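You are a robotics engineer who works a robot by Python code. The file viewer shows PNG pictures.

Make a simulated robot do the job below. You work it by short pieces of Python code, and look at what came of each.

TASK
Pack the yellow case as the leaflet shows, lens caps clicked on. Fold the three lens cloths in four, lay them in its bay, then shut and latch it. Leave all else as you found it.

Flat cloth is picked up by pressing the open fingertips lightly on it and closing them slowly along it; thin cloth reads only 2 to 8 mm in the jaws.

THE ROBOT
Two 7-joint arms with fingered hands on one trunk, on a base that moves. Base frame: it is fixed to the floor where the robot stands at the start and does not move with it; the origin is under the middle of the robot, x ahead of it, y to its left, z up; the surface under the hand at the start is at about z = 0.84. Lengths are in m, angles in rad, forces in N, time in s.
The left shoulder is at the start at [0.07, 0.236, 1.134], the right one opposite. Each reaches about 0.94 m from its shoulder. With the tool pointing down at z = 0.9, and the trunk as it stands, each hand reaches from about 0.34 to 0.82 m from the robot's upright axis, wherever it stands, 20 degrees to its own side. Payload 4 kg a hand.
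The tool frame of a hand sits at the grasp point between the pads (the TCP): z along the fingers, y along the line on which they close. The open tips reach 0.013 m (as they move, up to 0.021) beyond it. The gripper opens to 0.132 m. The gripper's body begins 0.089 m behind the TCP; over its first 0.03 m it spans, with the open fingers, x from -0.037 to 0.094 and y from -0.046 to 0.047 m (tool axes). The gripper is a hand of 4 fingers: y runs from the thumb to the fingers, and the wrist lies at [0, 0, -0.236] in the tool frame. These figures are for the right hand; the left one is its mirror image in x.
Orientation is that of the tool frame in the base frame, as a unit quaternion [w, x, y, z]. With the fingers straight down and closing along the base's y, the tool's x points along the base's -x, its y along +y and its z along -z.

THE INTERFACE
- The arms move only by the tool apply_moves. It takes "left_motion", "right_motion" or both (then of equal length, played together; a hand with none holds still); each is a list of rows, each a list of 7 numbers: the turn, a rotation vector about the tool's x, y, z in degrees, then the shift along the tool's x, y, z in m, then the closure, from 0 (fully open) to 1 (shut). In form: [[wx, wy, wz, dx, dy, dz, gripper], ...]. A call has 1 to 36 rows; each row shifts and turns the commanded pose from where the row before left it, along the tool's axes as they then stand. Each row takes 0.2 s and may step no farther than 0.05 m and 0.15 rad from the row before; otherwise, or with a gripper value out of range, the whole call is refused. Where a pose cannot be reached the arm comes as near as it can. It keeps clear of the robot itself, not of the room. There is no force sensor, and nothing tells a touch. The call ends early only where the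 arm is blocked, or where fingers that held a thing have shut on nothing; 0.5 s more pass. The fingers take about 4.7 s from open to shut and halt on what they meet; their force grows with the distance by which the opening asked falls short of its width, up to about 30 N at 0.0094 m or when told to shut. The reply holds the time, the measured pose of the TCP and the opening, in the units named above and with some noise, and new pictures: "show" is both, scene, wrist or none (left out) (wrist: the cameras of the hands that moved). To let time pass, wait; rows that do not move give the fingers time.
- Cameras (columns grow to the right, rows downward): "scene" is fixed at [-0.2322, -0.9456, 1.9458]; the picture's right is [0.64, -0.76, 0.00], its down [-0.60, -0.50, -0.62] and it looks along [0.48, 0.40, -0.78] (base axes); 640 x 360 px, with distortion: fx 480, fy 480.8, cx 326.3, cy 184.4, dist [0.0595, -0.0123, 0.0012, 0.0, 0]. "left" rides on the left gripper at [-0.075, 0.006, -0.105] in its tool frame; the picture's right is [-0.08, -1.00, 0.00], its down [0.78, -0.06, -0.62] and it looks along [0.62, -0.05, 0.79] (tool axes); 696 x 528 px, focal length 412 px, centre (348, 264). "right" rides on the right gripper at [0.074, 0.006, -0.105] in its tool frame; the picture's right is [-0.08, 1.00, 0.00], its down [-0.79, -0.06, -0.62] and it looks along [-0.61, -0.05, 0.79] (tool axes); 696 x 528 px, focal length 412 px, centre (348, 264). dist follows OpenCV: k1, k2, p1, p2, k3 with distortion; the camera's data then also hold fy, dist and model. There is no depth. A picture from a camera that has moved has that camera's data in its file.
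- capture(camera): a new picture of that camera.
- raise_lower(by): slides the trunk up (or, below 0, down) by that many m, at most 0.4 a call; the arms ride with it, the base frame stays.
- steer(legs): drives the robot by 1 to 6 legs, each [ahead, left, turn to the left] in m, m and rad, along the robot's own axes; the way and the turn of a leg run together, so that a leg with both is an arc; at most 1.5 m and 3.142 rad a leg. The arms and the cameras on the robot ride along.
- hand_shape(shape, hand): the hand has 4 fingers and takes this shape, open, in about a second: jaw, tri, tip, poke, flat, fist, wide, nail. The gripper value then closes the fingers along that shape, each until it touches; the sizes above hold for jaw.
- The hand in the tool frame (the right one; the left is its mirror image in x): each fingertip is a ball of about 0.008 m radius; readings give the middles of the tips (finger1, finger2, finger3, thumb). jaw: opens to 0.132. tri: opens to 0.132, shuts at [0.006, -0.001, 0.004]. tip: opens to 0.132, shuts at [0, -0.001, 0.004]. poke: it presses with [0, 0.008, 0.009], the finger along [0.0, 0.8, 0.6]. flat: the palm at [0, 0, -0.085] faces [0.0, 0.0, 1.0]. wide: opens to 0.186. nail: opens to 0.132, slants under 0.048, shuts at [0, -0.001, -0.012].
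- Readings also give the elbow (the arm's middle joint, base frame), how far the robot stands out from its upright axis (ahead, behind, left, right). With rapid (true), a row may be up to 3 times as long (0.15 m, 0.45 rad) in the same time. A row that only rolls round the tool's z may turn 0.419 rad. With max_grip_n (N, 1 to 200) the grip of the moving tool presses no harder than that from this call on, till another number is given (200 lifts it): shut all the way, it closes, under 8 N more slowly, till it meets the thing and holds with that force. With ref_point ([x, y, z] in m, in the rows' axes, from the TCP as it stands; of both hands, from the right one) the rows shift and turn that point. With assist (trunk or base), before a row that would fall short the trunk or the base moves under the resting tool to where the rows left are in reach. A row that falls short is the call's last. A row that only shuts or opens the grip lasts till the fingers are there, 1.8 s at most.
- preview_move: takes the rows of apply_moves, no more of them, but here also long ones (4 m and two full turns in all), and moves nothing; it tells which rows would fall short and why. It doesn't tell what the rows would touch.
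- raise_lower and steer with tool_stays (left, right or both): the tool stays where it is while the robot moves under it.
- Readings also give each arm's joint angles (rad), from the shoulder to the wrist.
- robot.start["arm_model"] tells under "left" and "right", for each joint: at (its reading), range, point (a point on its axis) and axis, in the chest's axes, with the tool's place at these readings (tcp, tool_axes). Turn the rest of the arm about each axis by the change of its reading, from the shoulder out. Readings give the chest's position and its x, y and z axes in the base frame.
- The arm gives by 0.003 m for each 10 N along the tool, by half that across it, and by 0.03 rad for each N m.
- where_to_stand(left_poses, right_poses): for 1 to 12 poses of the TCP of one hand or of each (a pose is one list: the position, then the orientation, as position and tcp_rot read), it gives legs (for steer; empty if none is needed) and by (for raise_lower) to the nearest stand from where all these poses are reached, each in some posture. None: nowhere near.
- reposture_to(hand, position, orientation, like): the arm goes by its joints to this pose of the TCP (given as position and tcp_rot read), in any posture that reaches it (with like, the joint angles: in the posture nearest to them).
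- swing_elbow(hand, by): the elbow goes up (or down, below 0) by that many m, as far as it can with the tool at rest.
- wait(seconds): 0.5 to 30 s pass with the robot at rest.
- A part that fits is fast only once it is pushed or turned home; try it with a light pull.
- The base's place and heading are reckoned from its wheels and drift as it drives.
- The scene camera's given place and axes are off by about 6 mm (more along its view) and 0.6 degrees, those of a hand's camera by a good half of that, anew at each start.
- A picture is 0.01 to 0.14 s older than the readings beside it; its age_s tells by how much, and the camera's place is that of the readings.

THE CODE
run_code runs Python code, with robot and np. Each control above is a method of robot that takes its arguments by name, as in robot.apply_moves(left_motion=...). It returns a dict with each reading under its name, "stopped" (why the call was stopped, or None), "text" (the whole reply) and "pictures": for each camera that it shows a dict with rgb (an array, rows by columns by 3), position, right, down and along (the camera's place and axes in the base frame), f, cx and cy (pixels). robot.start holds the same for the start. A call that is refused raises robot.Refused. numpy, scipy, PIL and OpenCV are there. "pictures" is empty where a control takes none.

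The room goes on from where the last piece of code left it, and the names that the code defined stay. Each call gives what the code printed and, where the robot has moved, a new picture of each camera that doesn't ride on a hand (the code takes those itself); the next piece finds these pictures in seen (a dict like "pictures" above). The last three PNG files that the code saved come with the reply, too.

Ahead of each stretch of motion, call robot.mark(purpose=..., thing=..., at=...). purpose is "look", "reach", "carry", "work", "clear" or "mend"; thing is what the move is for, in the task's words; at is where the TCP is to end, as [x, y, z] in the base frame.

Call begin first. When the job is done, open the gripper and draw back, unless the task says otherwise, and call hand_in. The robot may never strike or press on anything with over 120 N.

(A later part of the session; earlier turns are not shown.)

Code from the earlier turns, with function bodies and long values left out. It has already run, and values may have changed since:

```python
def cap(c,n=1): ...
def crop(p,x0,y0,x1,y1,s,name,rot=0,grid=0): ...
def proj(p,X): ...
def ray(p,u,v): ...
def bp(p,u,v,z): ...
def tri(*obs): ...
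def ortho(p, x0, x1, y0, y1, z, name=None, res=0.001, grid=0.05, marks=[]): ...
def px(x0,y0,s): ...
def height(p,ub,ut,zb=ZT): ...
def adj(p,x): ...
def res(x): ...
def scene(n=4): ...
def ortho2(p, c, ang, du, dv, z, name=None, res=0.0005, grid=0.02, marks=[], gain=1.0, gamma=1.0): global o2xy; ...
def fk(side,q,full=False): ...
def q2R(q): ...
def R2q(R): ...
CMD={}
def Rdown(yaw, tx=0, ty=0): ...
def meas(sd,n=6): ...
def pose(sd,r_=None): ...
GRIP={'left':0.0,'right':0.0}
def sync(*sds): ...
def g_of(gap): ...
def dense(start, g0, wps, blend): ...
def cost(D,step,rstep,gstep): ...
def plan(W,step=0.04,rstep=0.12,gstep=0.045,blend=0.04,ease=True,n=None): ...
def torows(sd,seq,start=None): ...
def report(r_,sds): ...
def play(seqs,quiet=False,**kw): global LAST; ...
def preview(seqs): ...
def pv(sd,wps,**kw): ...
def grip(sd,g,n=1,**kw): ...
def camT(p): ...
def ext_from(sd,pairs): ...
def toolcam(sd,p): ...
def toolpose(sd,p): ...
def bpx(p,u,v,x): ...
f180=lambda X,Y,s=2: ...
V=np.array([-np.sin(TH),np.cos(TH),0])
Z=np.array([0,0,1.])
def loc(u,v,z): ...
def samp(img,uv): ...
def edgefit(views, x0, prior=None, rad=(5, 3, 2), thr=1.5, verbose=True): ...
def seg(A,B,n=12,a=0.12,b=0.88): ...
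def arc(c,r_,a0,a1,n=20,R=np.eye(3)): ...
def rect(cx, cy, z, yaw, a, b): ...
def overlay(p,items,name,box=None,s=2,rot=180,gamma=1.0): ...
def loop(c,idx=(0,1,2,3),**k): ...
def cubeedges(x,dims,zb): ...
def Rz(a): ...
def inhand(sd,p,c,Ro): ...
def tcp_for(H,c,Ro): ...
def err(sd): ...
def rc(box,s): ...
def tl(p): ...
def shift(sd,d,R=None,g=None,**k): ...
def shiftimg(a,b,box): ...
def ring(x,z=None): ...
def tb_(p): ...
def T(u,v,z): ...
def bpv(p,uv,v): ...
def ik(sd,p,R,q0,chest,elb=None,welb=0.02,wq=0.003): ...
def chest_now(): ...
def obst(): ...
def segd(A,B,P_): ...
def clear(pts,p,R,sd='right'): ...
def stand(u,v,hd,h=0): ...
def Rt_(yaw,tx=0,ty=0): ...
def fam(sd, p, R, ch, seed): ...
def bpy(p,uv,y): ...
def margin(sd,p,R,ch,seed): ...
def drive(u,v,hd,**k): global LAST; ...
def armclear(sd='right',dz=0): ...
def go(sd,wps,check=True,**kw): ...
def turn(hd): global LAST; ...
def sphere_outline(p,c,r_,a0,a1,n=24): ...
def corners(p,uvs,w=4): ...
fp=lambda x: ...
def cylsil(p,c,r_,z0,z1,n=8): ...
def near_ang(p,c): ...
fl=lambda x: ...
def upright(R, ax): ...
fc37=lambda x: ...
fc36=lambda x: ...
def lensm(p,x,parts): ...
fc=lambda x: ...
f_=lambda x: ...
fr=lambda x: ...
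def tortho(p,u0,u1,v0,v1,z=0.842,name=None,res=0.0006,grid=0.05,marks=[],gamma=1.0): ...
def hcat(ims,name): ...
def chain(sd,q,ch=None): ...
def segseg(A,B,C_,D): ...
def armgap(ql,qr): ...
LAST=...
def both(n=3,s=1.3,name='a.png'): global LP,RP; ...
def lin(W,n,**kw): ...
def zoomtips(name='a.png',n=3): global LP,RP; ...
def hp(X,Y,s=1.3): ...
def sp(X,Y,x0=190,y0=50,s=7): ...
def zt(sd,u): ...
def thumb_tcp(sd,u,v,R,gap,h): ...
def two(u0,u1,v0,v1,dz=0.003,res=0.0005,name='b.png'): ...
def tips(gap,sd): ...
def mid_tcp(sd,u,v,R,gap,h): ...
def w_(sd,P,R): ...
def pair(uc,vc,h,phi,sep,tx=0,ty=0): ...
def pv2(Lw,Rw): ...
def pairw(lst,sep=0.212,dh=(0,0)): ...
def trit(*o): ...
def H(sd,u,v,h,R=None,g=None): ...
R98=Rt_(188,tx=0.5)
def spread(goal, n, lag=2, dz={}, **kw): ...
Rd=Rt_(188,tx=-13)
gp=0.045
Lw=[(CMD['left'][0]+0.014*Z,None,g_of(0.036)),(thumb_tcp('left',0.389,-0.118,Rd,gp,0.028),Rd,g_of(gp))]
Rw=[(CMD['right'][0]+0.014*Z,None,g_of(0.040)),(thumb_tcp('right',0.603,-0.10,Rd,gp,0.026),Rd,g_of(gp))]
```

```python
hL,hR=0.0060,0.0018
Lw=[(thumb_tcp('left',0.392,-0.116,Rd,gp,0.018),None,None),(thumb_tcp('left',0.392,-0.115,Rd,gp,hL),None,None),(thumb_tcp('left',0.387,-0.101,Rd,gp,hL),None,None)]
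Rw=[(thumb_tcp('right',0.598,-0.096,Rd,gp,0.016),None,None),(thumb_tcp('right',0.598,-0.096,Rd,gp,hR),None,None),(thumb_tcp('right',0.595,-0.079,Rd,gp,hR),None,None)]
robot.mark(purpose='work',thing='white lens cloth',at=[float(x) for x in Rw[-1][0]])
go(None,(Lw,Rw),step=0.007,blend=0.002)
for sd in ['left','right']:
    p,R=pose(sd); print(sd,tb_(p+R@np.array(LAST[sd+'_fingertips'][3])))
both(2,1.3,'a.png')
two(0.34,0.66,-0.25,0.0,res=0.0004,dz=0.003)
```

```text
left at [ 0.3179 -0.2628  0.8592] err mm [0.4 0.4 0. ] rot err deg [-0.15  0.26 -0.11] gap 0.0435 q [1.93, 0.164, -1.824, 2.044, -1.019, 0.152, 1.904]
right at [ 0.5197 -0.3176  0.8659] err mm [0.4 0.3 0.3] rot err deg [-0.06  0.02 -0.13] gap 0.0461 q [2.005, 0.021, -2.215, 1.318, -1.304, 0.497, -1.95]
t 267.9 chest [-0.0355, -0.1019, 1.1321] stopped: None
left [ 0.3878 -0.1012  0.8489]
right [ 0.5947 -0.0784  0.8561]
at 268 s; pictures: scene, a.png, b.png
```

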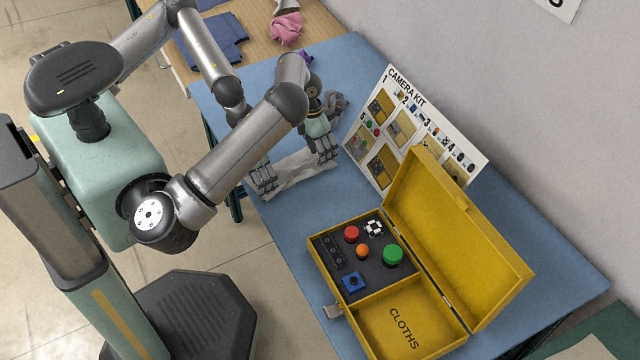

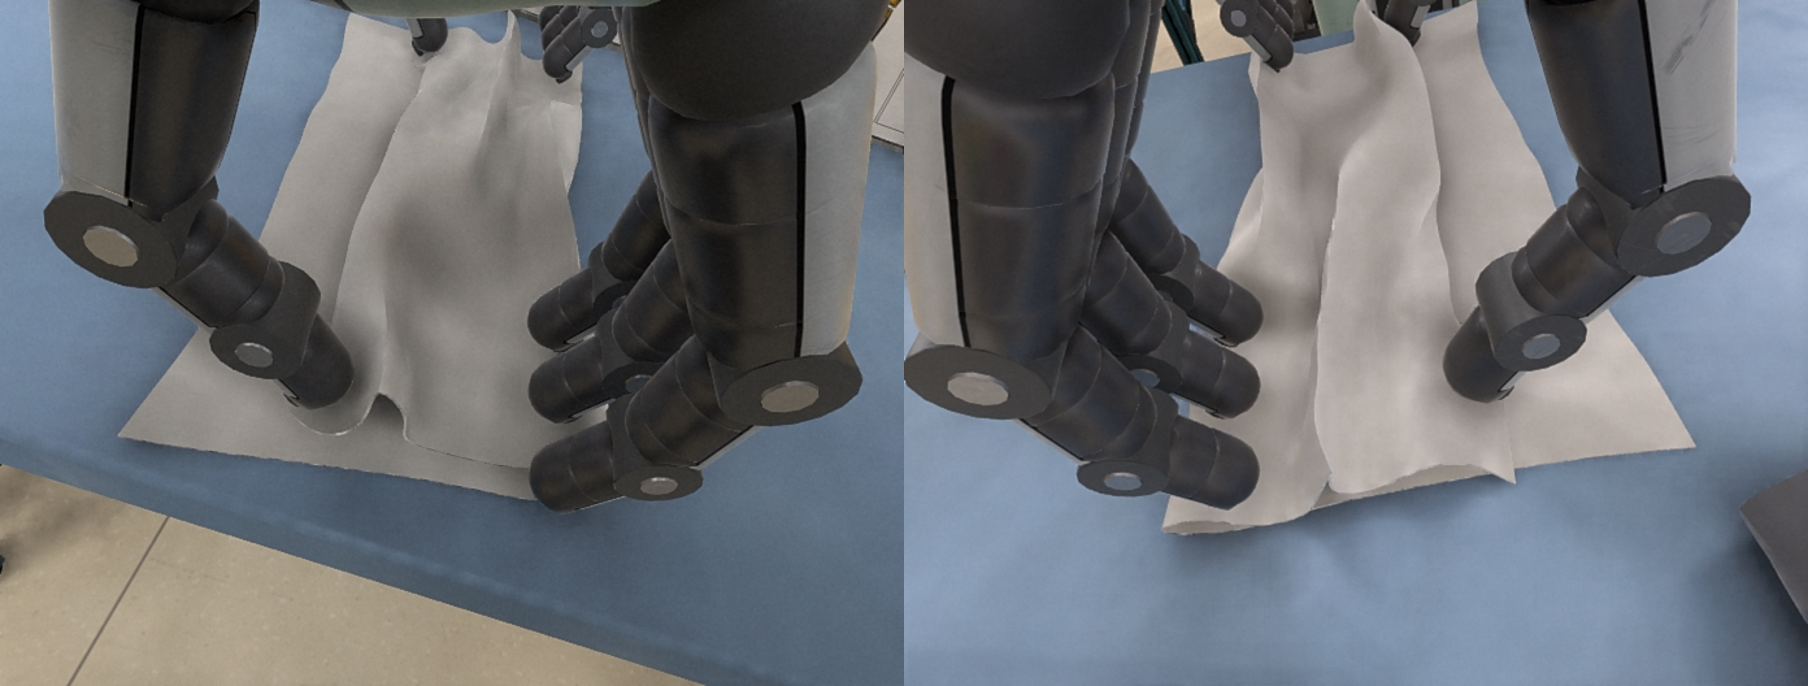

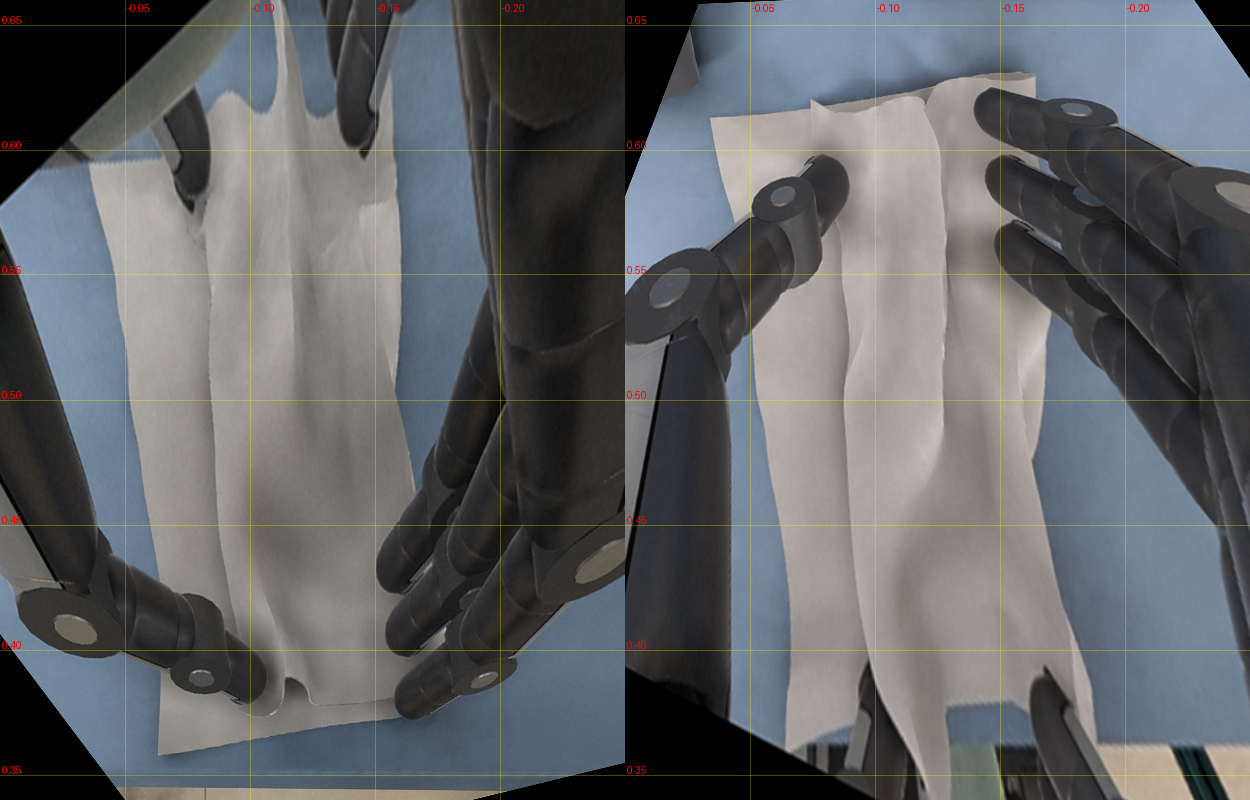

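```python
Rd=Rt_(188,tx=-18)
hL=0.0088; hR=0.0022
Lw=[(thumb_tcp('left',0.387,-0.102,Rd,gp,hL),Rd,None),(thumb_tcp('left',0.382,-0.087,Rd,gp,hL),None,None)]
Rw=[(thumb_tcp('right',0.595,-0.079,Rd,gp,hR),Rd,None),(thumb_tcp('right',0.592,-0.058,Rd,gp,hR),None,None)]
go(None,(Lw,Rw),step=0.007,blend=0.002)
for sd in ['left','right']:
    p,R=pose(sd); print(sd,tb_(p+R@np.array(LAST[sd+'_fingertips'][3])))
both(2,1.3,'a.png')
two(0.34,0.66,-0.22,0.03,res=0.0004,dz=0.003)
```

```text
left at [ 0.3187 -0.2471  0.8637] err mm [ 0.6  0.3 -0.8] rot err deg [-0.04  0.39 -0.23] gap 0.0447 q [1.908, 0.283, -1.82, 2.135, -0.969, 0.098, 1.874]
right at [ 0.5241 -0.2964  0.8682] err mm [-0.3 -0.1 -0.3] rot err deg [ 0.04  0.   -0.06] gap 0.0461 q [2.023, -0.141, -2.314, 1.22, -1.306, 0.599, -1.937]
t 270.1 chest [-0.0354, -0.1014, 1.1334] stopped: None
left [ 0.382  -0.0853  0.8495]
right [ 0.5913 -0.0579  0.8559]
at 270 s; pictures: scene, a.png, b.png
```

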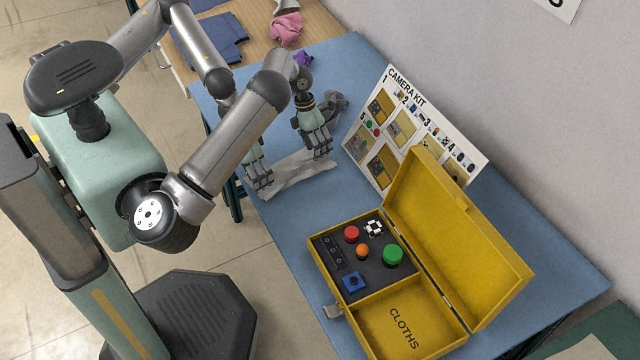

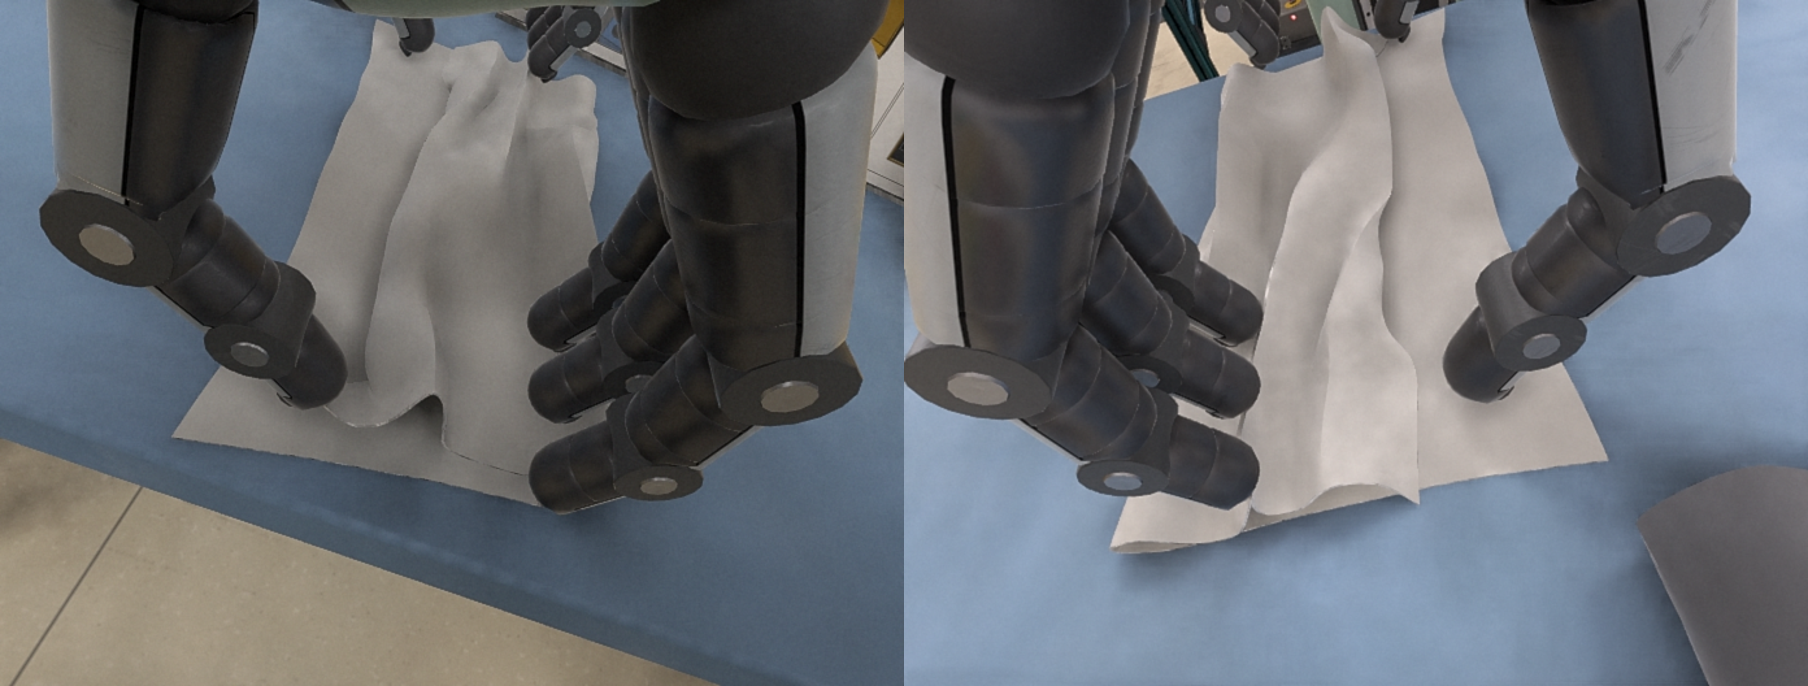

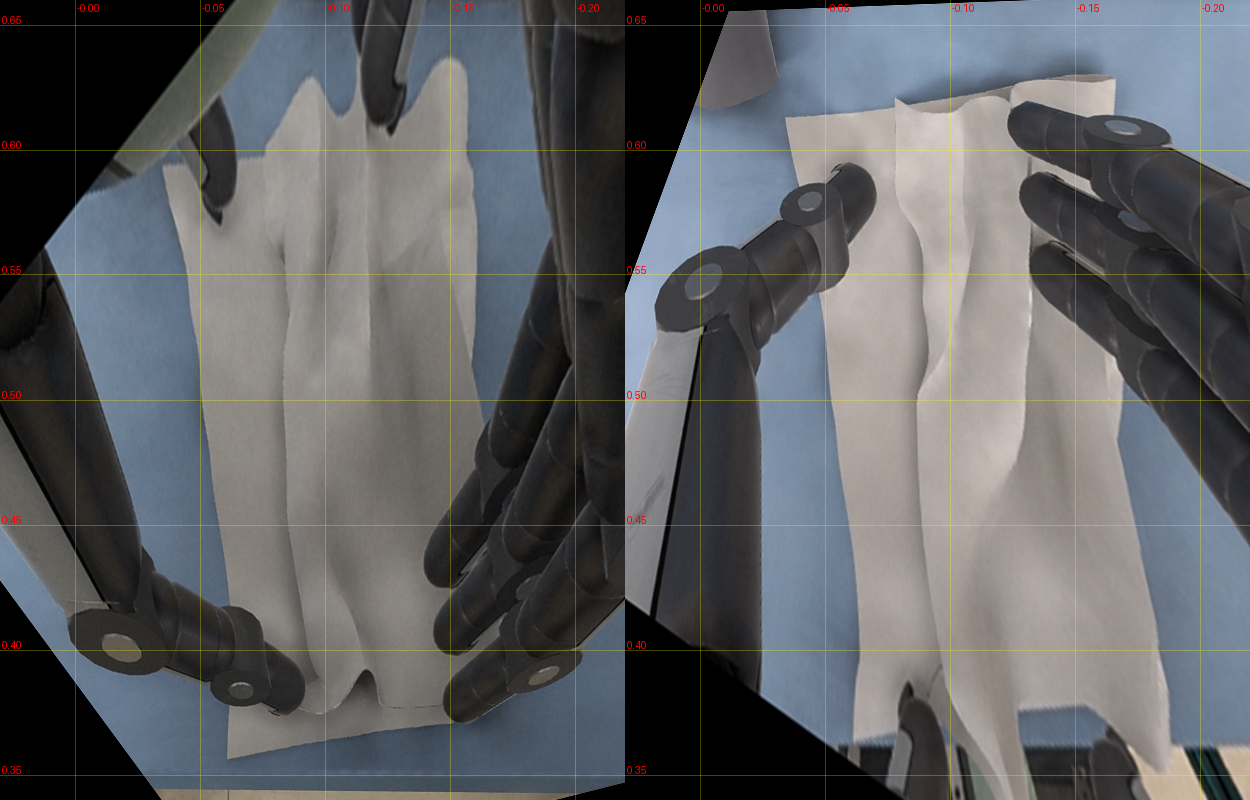

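```python
Rp=Rt_(188,tx=-0.7)
TZ={'left':0.8380,'right':0.8444}
def span_tcp(sd,uf,vf,R,gap,h,tz=None):
    # middle finger at (uf,vf); h = height of its underside over the table
    return T(uf,vf,(TZ[sd] if tz is None else tz)+0.008+h)-R@tips(gap,sd)[1]
gL,gR=0.049,0.047
PL=span_tcp('left',0.400,-0.167,Rp,gL,-0.002); PR=span_tcp('right',0.604,-0.154,Rp,gR,-0.002)
Lw=[(CMD['left'][0]+0.022*Z,None,None),(PL+0.032*Z,Rp,g_of(gL)),(PL,None,None)]
Rw=[(CMD['right'][0]+0.022*Z,None,None),(PR+0.032*Z,Rp,g_of(gR)),(PR,None,None)]
robot.mark(purpose='reach',thing='white lens cloth',at=[float(x) for x in PR])
go(None,(Lw,Rw),step=0.016,blend=0.01)
print(LAST['left_fingertips'],LAST['right_fingertips'])
both(2,1.3,'a.png')
```

```text
left at [ 0.3199 -0.2693  0.8519] err mm [-0.1 -0.7  3.3] rot err deg [0.04 0.31 0.01] gap 0.0481 q [1.979, -0.054, -1.861, 1.866, -1.147, 0.29, 1.913]
right at [ 0.5147 -0.3315  0.8574] err mm [ 0.1 -0.2  2.4] rot err deg [ 0.03  0.19 -0.23] gap 0.047 q [2.016, 0.244, -2.196, 1.487, -1.107, 0.461, -1.915]
t 272.0 chest [-0.0368, -0.102, 1.1343] stopped: None
[[-0.0227, 0.0322, 0.005], [0.0002, 0.0327, 0.0057], [0.0228, 0.0317, 0.005], [-0.0003, -0.0343, 0.0041]] [[0.0232, 0.0309, 0.0052], [0.0, 0.0304, 0.0046], [-0.0229, 0.0309, 0.0045], [-0.0004, -0.0316, 0.0027]]
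at 272 s; pictures: scene, a.png
```

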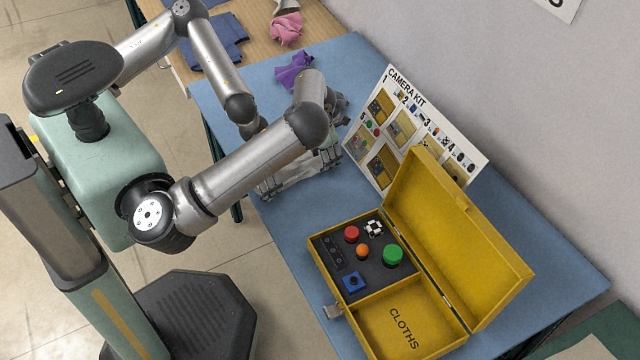

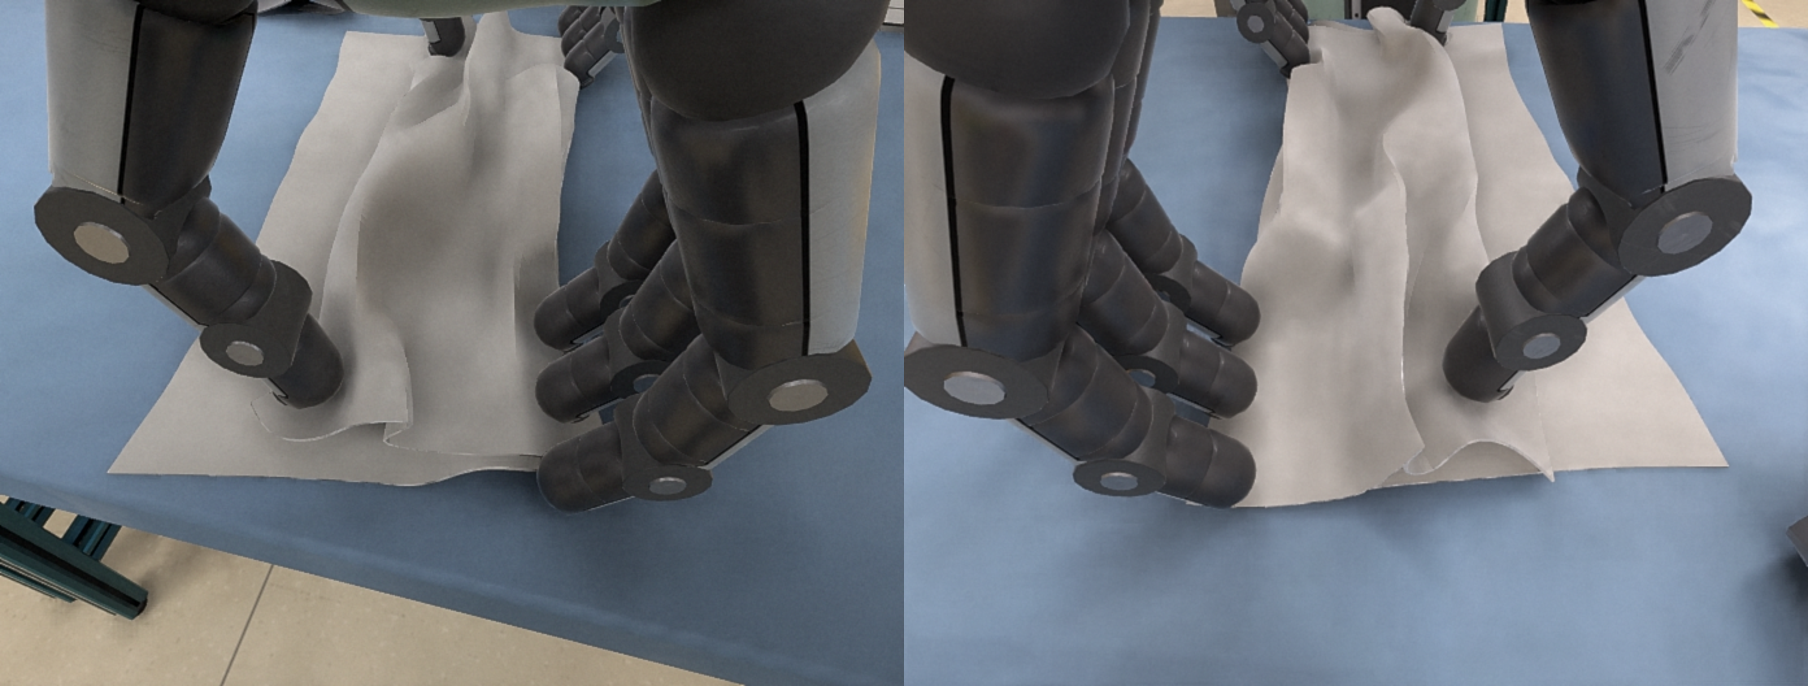

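```python
robot.mark(purpose='work',thing='white lens cloth',at=[float(x) for x in PR+0.02*V])
spread({'left':gL+0.032,'right':gR+0.043},10,lag=1,dz={'left':0.0008,'right':0})
print(LAST['left_fingertips'],LAST['right_fingertips'])
lin({sd:(CMD[sd][0]+0.022*Z,None,None) for sd in ['left','right']},2)
both(2,1.3,'a.png')
two(0.34,0.66,-0.22,0.03,res=0.0004,dz=0.003)
```

```text
left at [ 0.3233 -0.2546  0.8508] err mm [-0.3 -1.3  1.4] rot err deg [0.14 0.18 0.01] gap 0.0826 q [1.995, -0.016, -1.876, 1.911, -1.129, 0.29, 1.916]
right at [ 0.5195 -0.3104  0.8566] err mm [-0.3 -1.1  1.6] rot err deg [ 0.49  0.14 -0.23] gap 0.0908 q [2.005, 0.202, -2.176, 1.457, -1.11, 0.471, -1.895]
t 274.7 chest [-0.0365, -0.1022, 1.1328] stopped: None
[[-0.0229, 0.0461, 0.0046], [-0.0003, 0.0531, 0.0056], [0.0226, 0.0473, 0.0051], [-0.0004, -0.0507, 0.0028]] [[0.0227, 0.0536, 0.0045], [-0.0001, 0.0528, 0.0052], [-0.0229, 0.053, 0.0053], [0.0, -0.0581, 0.0041]]
left at [ 0.324  -0.2535  0.8706] err mm [ 0.4 -0.2 -0.8] rot err deg [0.02 0.08 0.01] gap 0.0777 q [2.025, 0.003, -1.843, 1.918, -1.15, 0.328, 1.913]
right at [ 0.5184 -0.31    0.8768] err mm [-1.4 -0.7 -0.2] rot err deg [-0.11 -0.02 -0.23] gap 0.0899 q [2.04, 0.197, -2.168, 1.459, -1.141, 0.503, -1.901]
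t 275.9 chest [-0.0359, -0.1023, 1.1324] stopped: None
at 276 s; pictures: scene, a.png, b.png
```

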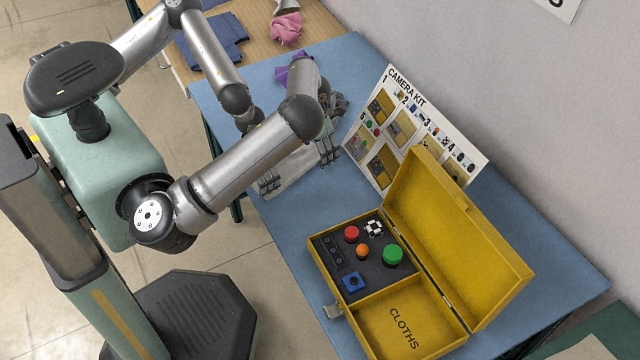

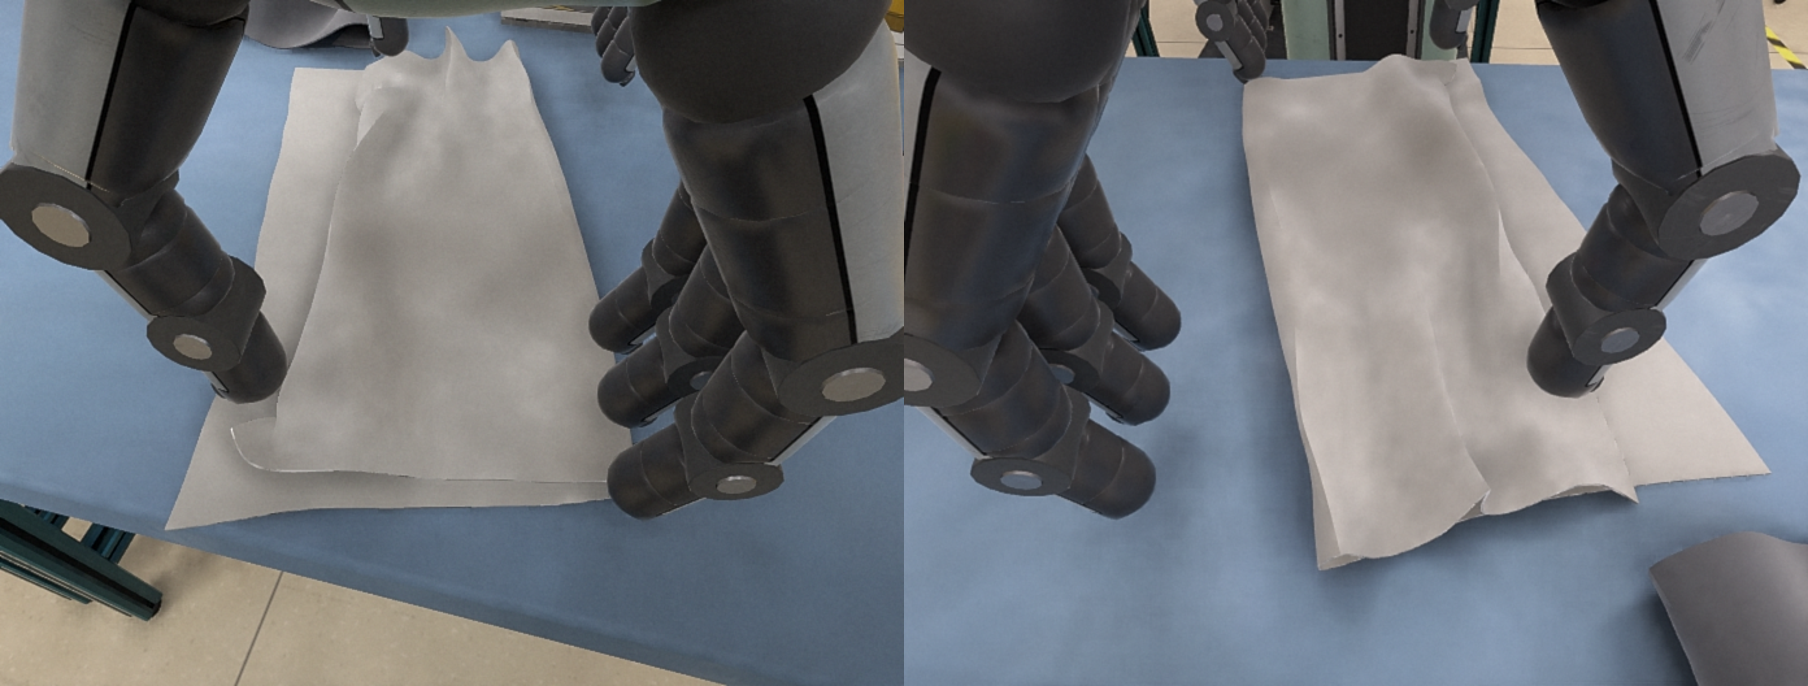

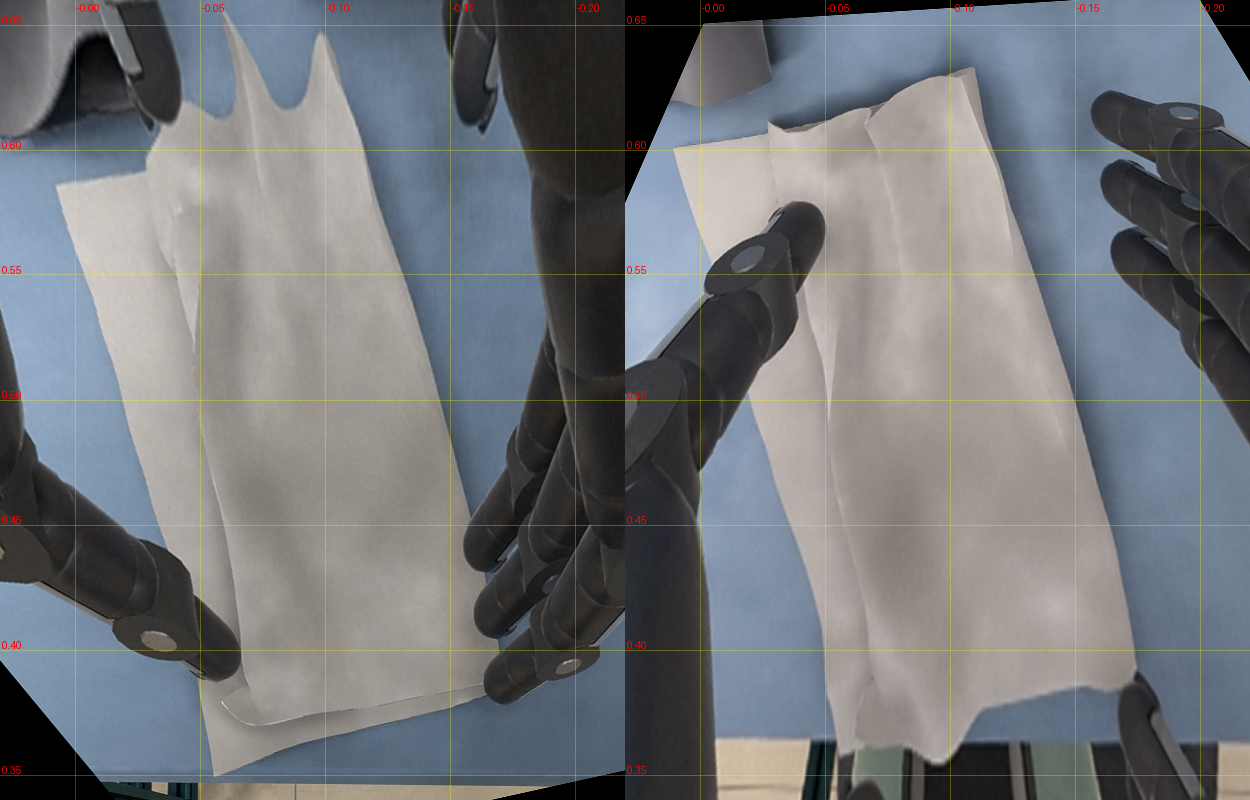

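```python
Rp=Rt_(195,tx=0.2); gR=0.041
PR=span_tcp('right',0.602,-0.097,Rp,gR,-0.003)
robot.mark(purpose='mend',thing='white lens cloth',at=[float(x) for x in PR])
go('right',[(PR+0.034*Z,Rp,g_of(gR)),(PR+0.028*Z,Rp,g_of(gR))],step=0.016,gstep=0.04)
go('right',[(PR,None,None)],step=0.012)
print(LAST['right_fingertips'])
both(2,1.3,'a.png')
```

```text
right at [ 0.5288 -0.2806  0.8825] err mm [-0.5 -0.8  0. ] rot err deg [ 0.02 -0.24  0.11] gap 0.0403 q [2.042, 0.127, -2.164, 1.398, -1.124, 0.548, -1.993]
t 278.8 chest [-0.0357, -0.1022, 1.1325] stopped: None
right at [ 0.5289 -0.2804  0.8577] err mm [-0.4 -0.6  3.2] rot err deg [-0.2   0.    0.34] gap 0.0418 q [1.997, 0.124, -2.175, 1.396, -1.1, 0.504, -1.979]
t 280.1 chest [-0.037, -0.102, 1.1326] stopped: None
[[0.0235, 0.0286, 0.0044], [-0.0005, 0.0282, 0.005], [-0.023, 0.0282, 0.005], [0.0004, -0.0295, 0.0033]]
at 280 s; pictures: scene, a.png
```

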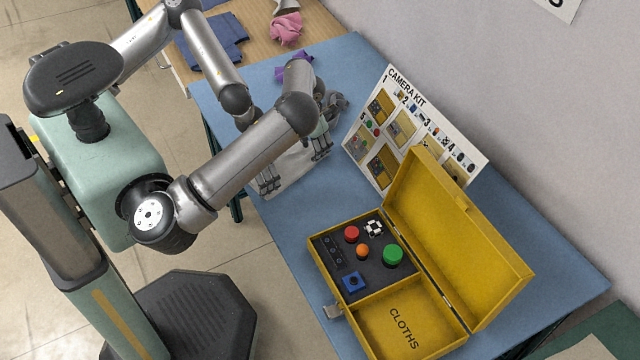

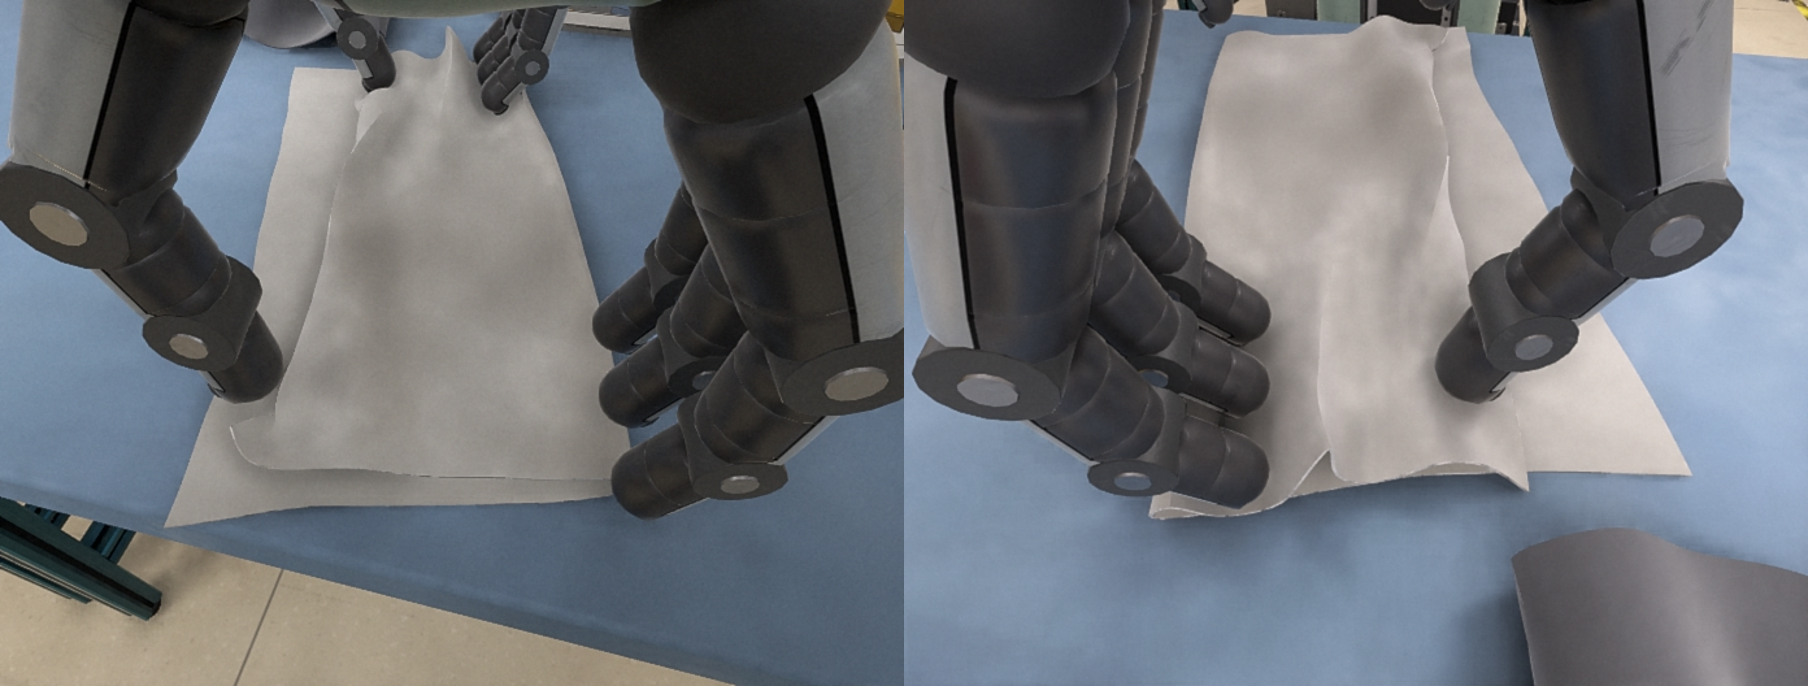

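```python
robot.mark(purpose='work',thing='white lens cloth',at=[float(x) for x in PR+0.02*V])
lin({'right':(CMD['right'][0]-0.0005*Z,Rt_(195,tx=-0.3),None)},1,quiet=True)
spread({'right':gR+0.038},9,lag=1,dz={'right':-0.0005})
print(LAST['right_fingertips'])
lin({'right':(CMD['right'][0]+0.03*Z,None,None)},2)
both(2,1.3,'a.png')
two(0.34,0.66,-0.2,0.05,res=0.0004,dz=0.003)
```

```text
right at [ 0.5317 -0.2632  0.8576] err mm [ 0.5 -1.1  4.1] rot err deg [-0.15  0.14  0.11] gap 0.08 q [1.99, 0.079, -2.166, 1.367, -1.107, 0.511, -1.965]
t 283.8 chest [-0.0368, -0.1022, 1.1324] stopped: None
[[0.0231, 0.0503, 0.0054], [0.0001, 0.0473, 0.0051], [-0.0236, 0.0468, 0.0048], [0.0002, -0.0491, 0.0043]]
right at [ 0.5312 -0.2626  0.8833] err mm [ 0.  -0.5 -0.2] rot err deg [-0.06 -0.21 -0.01] gap 0.0795 q [2.035, 0.08, -2.152, 1.367, -1.138, 0.557, -1.979]
t 284.7 chest [-0.0357, -0.1019, 1.1323] stopped: None
at 285 s; pictures: scene, a.png, b.png
```

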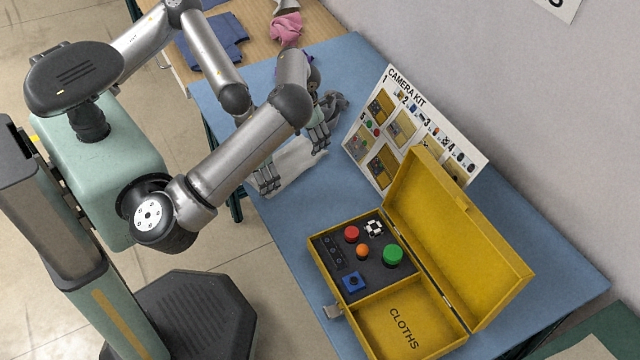

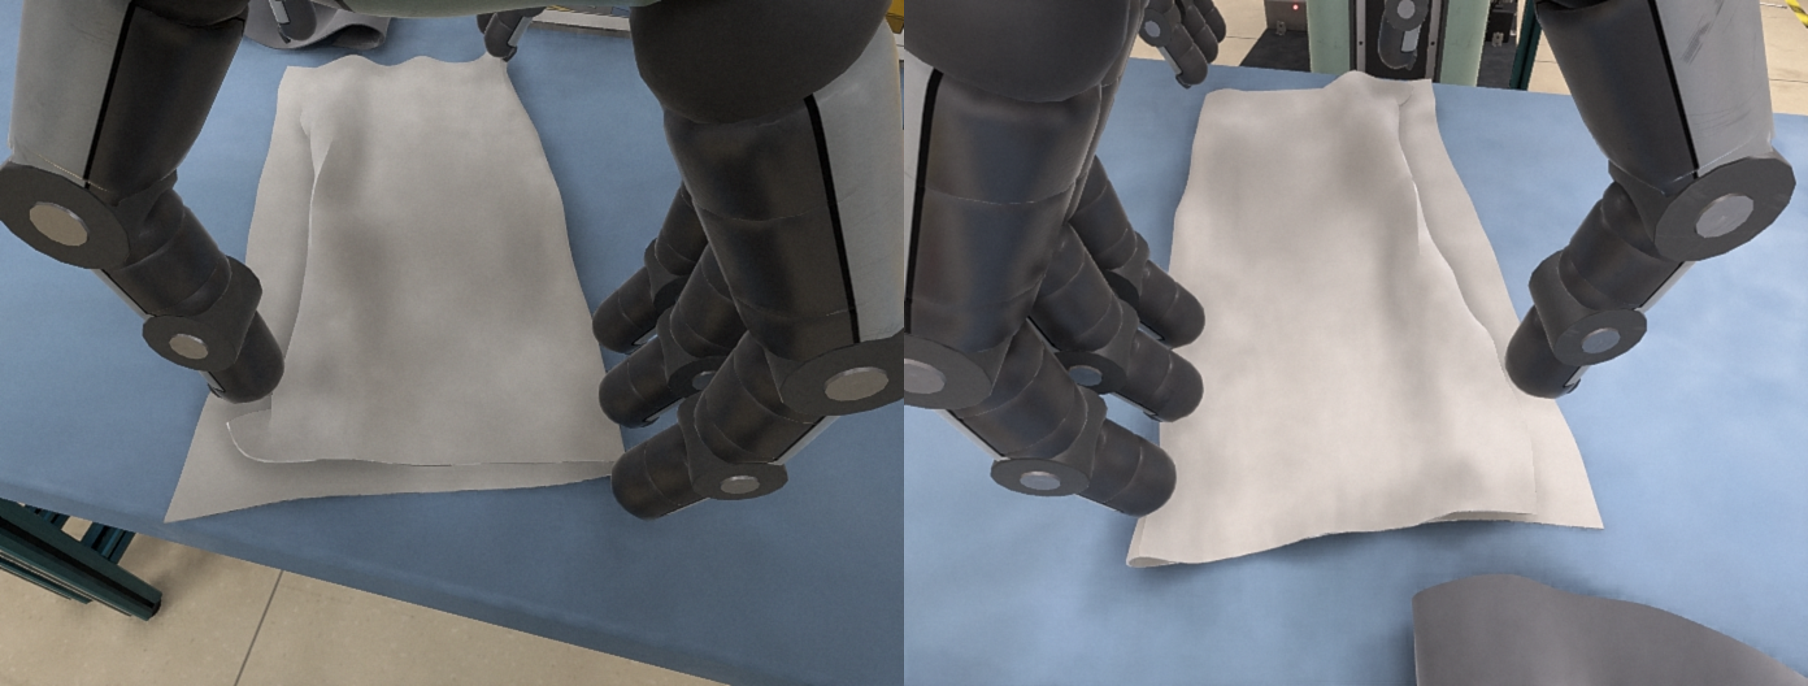

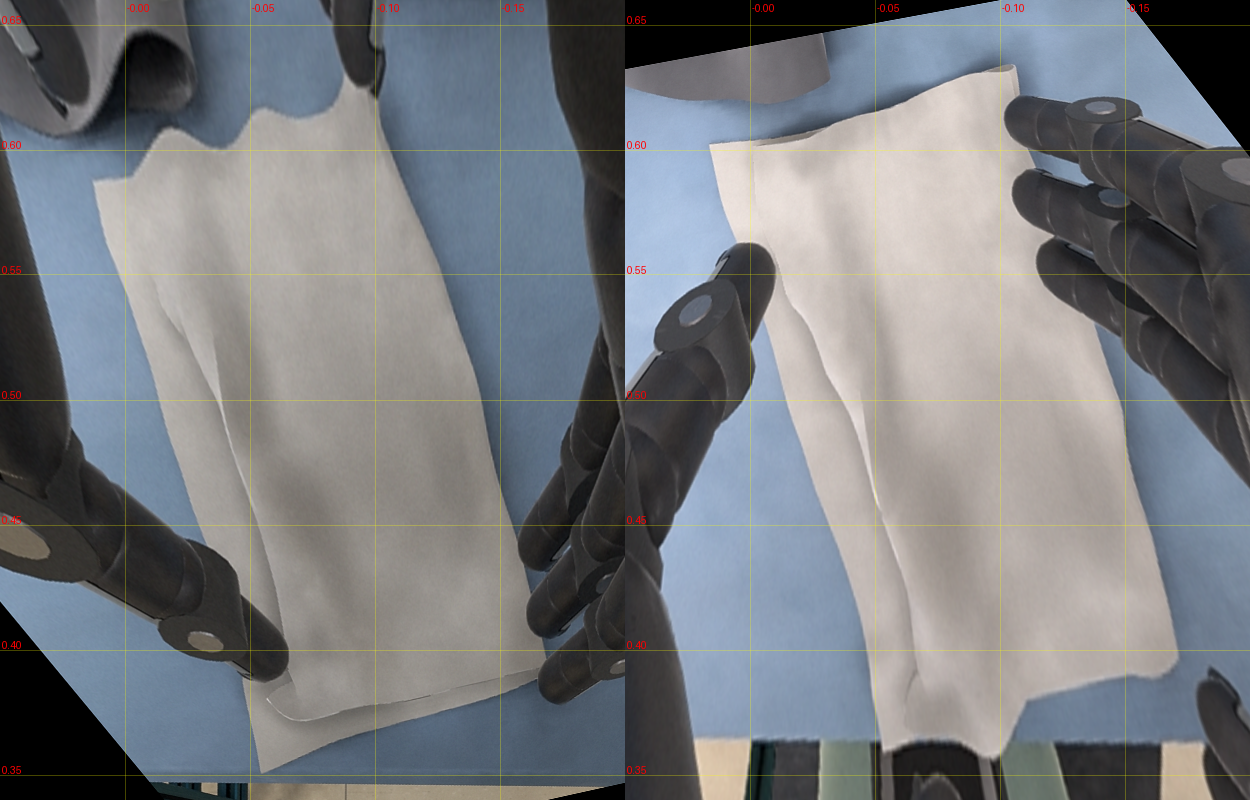

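```python
Rp=Rt_(105.4,tx=-0.5); gR=0.062
PR=T(0.498,-0.082,0.8436+0.013)
Lw=[(CMD['left'][0]+0.05*Z+0.02*V,None,None),(T(0.42,0.04,0.95),Rt_(140),None),(T(0.48,0.13,0.95),Rt_(95),g_of(0.06))]
Rw=[(CMD['right'][0]+0.015*Z,None,None),(T(0.56,-0.075,0.90),Rt_(165),g_of(0.07)),(PR+0.035*Z,Rp,g_of(gR))]
robot.mark(purpose='reach',thing='white lens cloth',at=[float(x) for x in PR])
go(None,(Lw,Rw),step=0.035)
both(2,1.3,'a.png')
two(0.33,0.67,-0.22,0.06,res=0.0004,dz=0.004)
S=scene(3); tortho(S,0.33,0.87,-0.25,0.45,0.845,'s.png',0.0006)
```

```text
left at [ 0.4947 -0.0517  0.9494] err mm [ 0.2  0.7 -0.6] rot err deg [-0.05  0.25 -0.19] gap 0.0606 q [2.335, 0.48, -2.222, 1.881, -1.124, 0.555, -0.326]
right at [ 0.4345 -0.2565  0.8915] err mm [-0.1  0.  -0.1] rot err deg [-0.31  0.04 -0.21] gap 0.0626 q [2.053, 0.281, -1.972, 1.794, -1.22, 0.403, -0.201]
t 289.0 chest [-0.0356, -0.1011, 1.1324] stopped: None
at 289 s; pictures: scene, a.png, b.png, s.png
```

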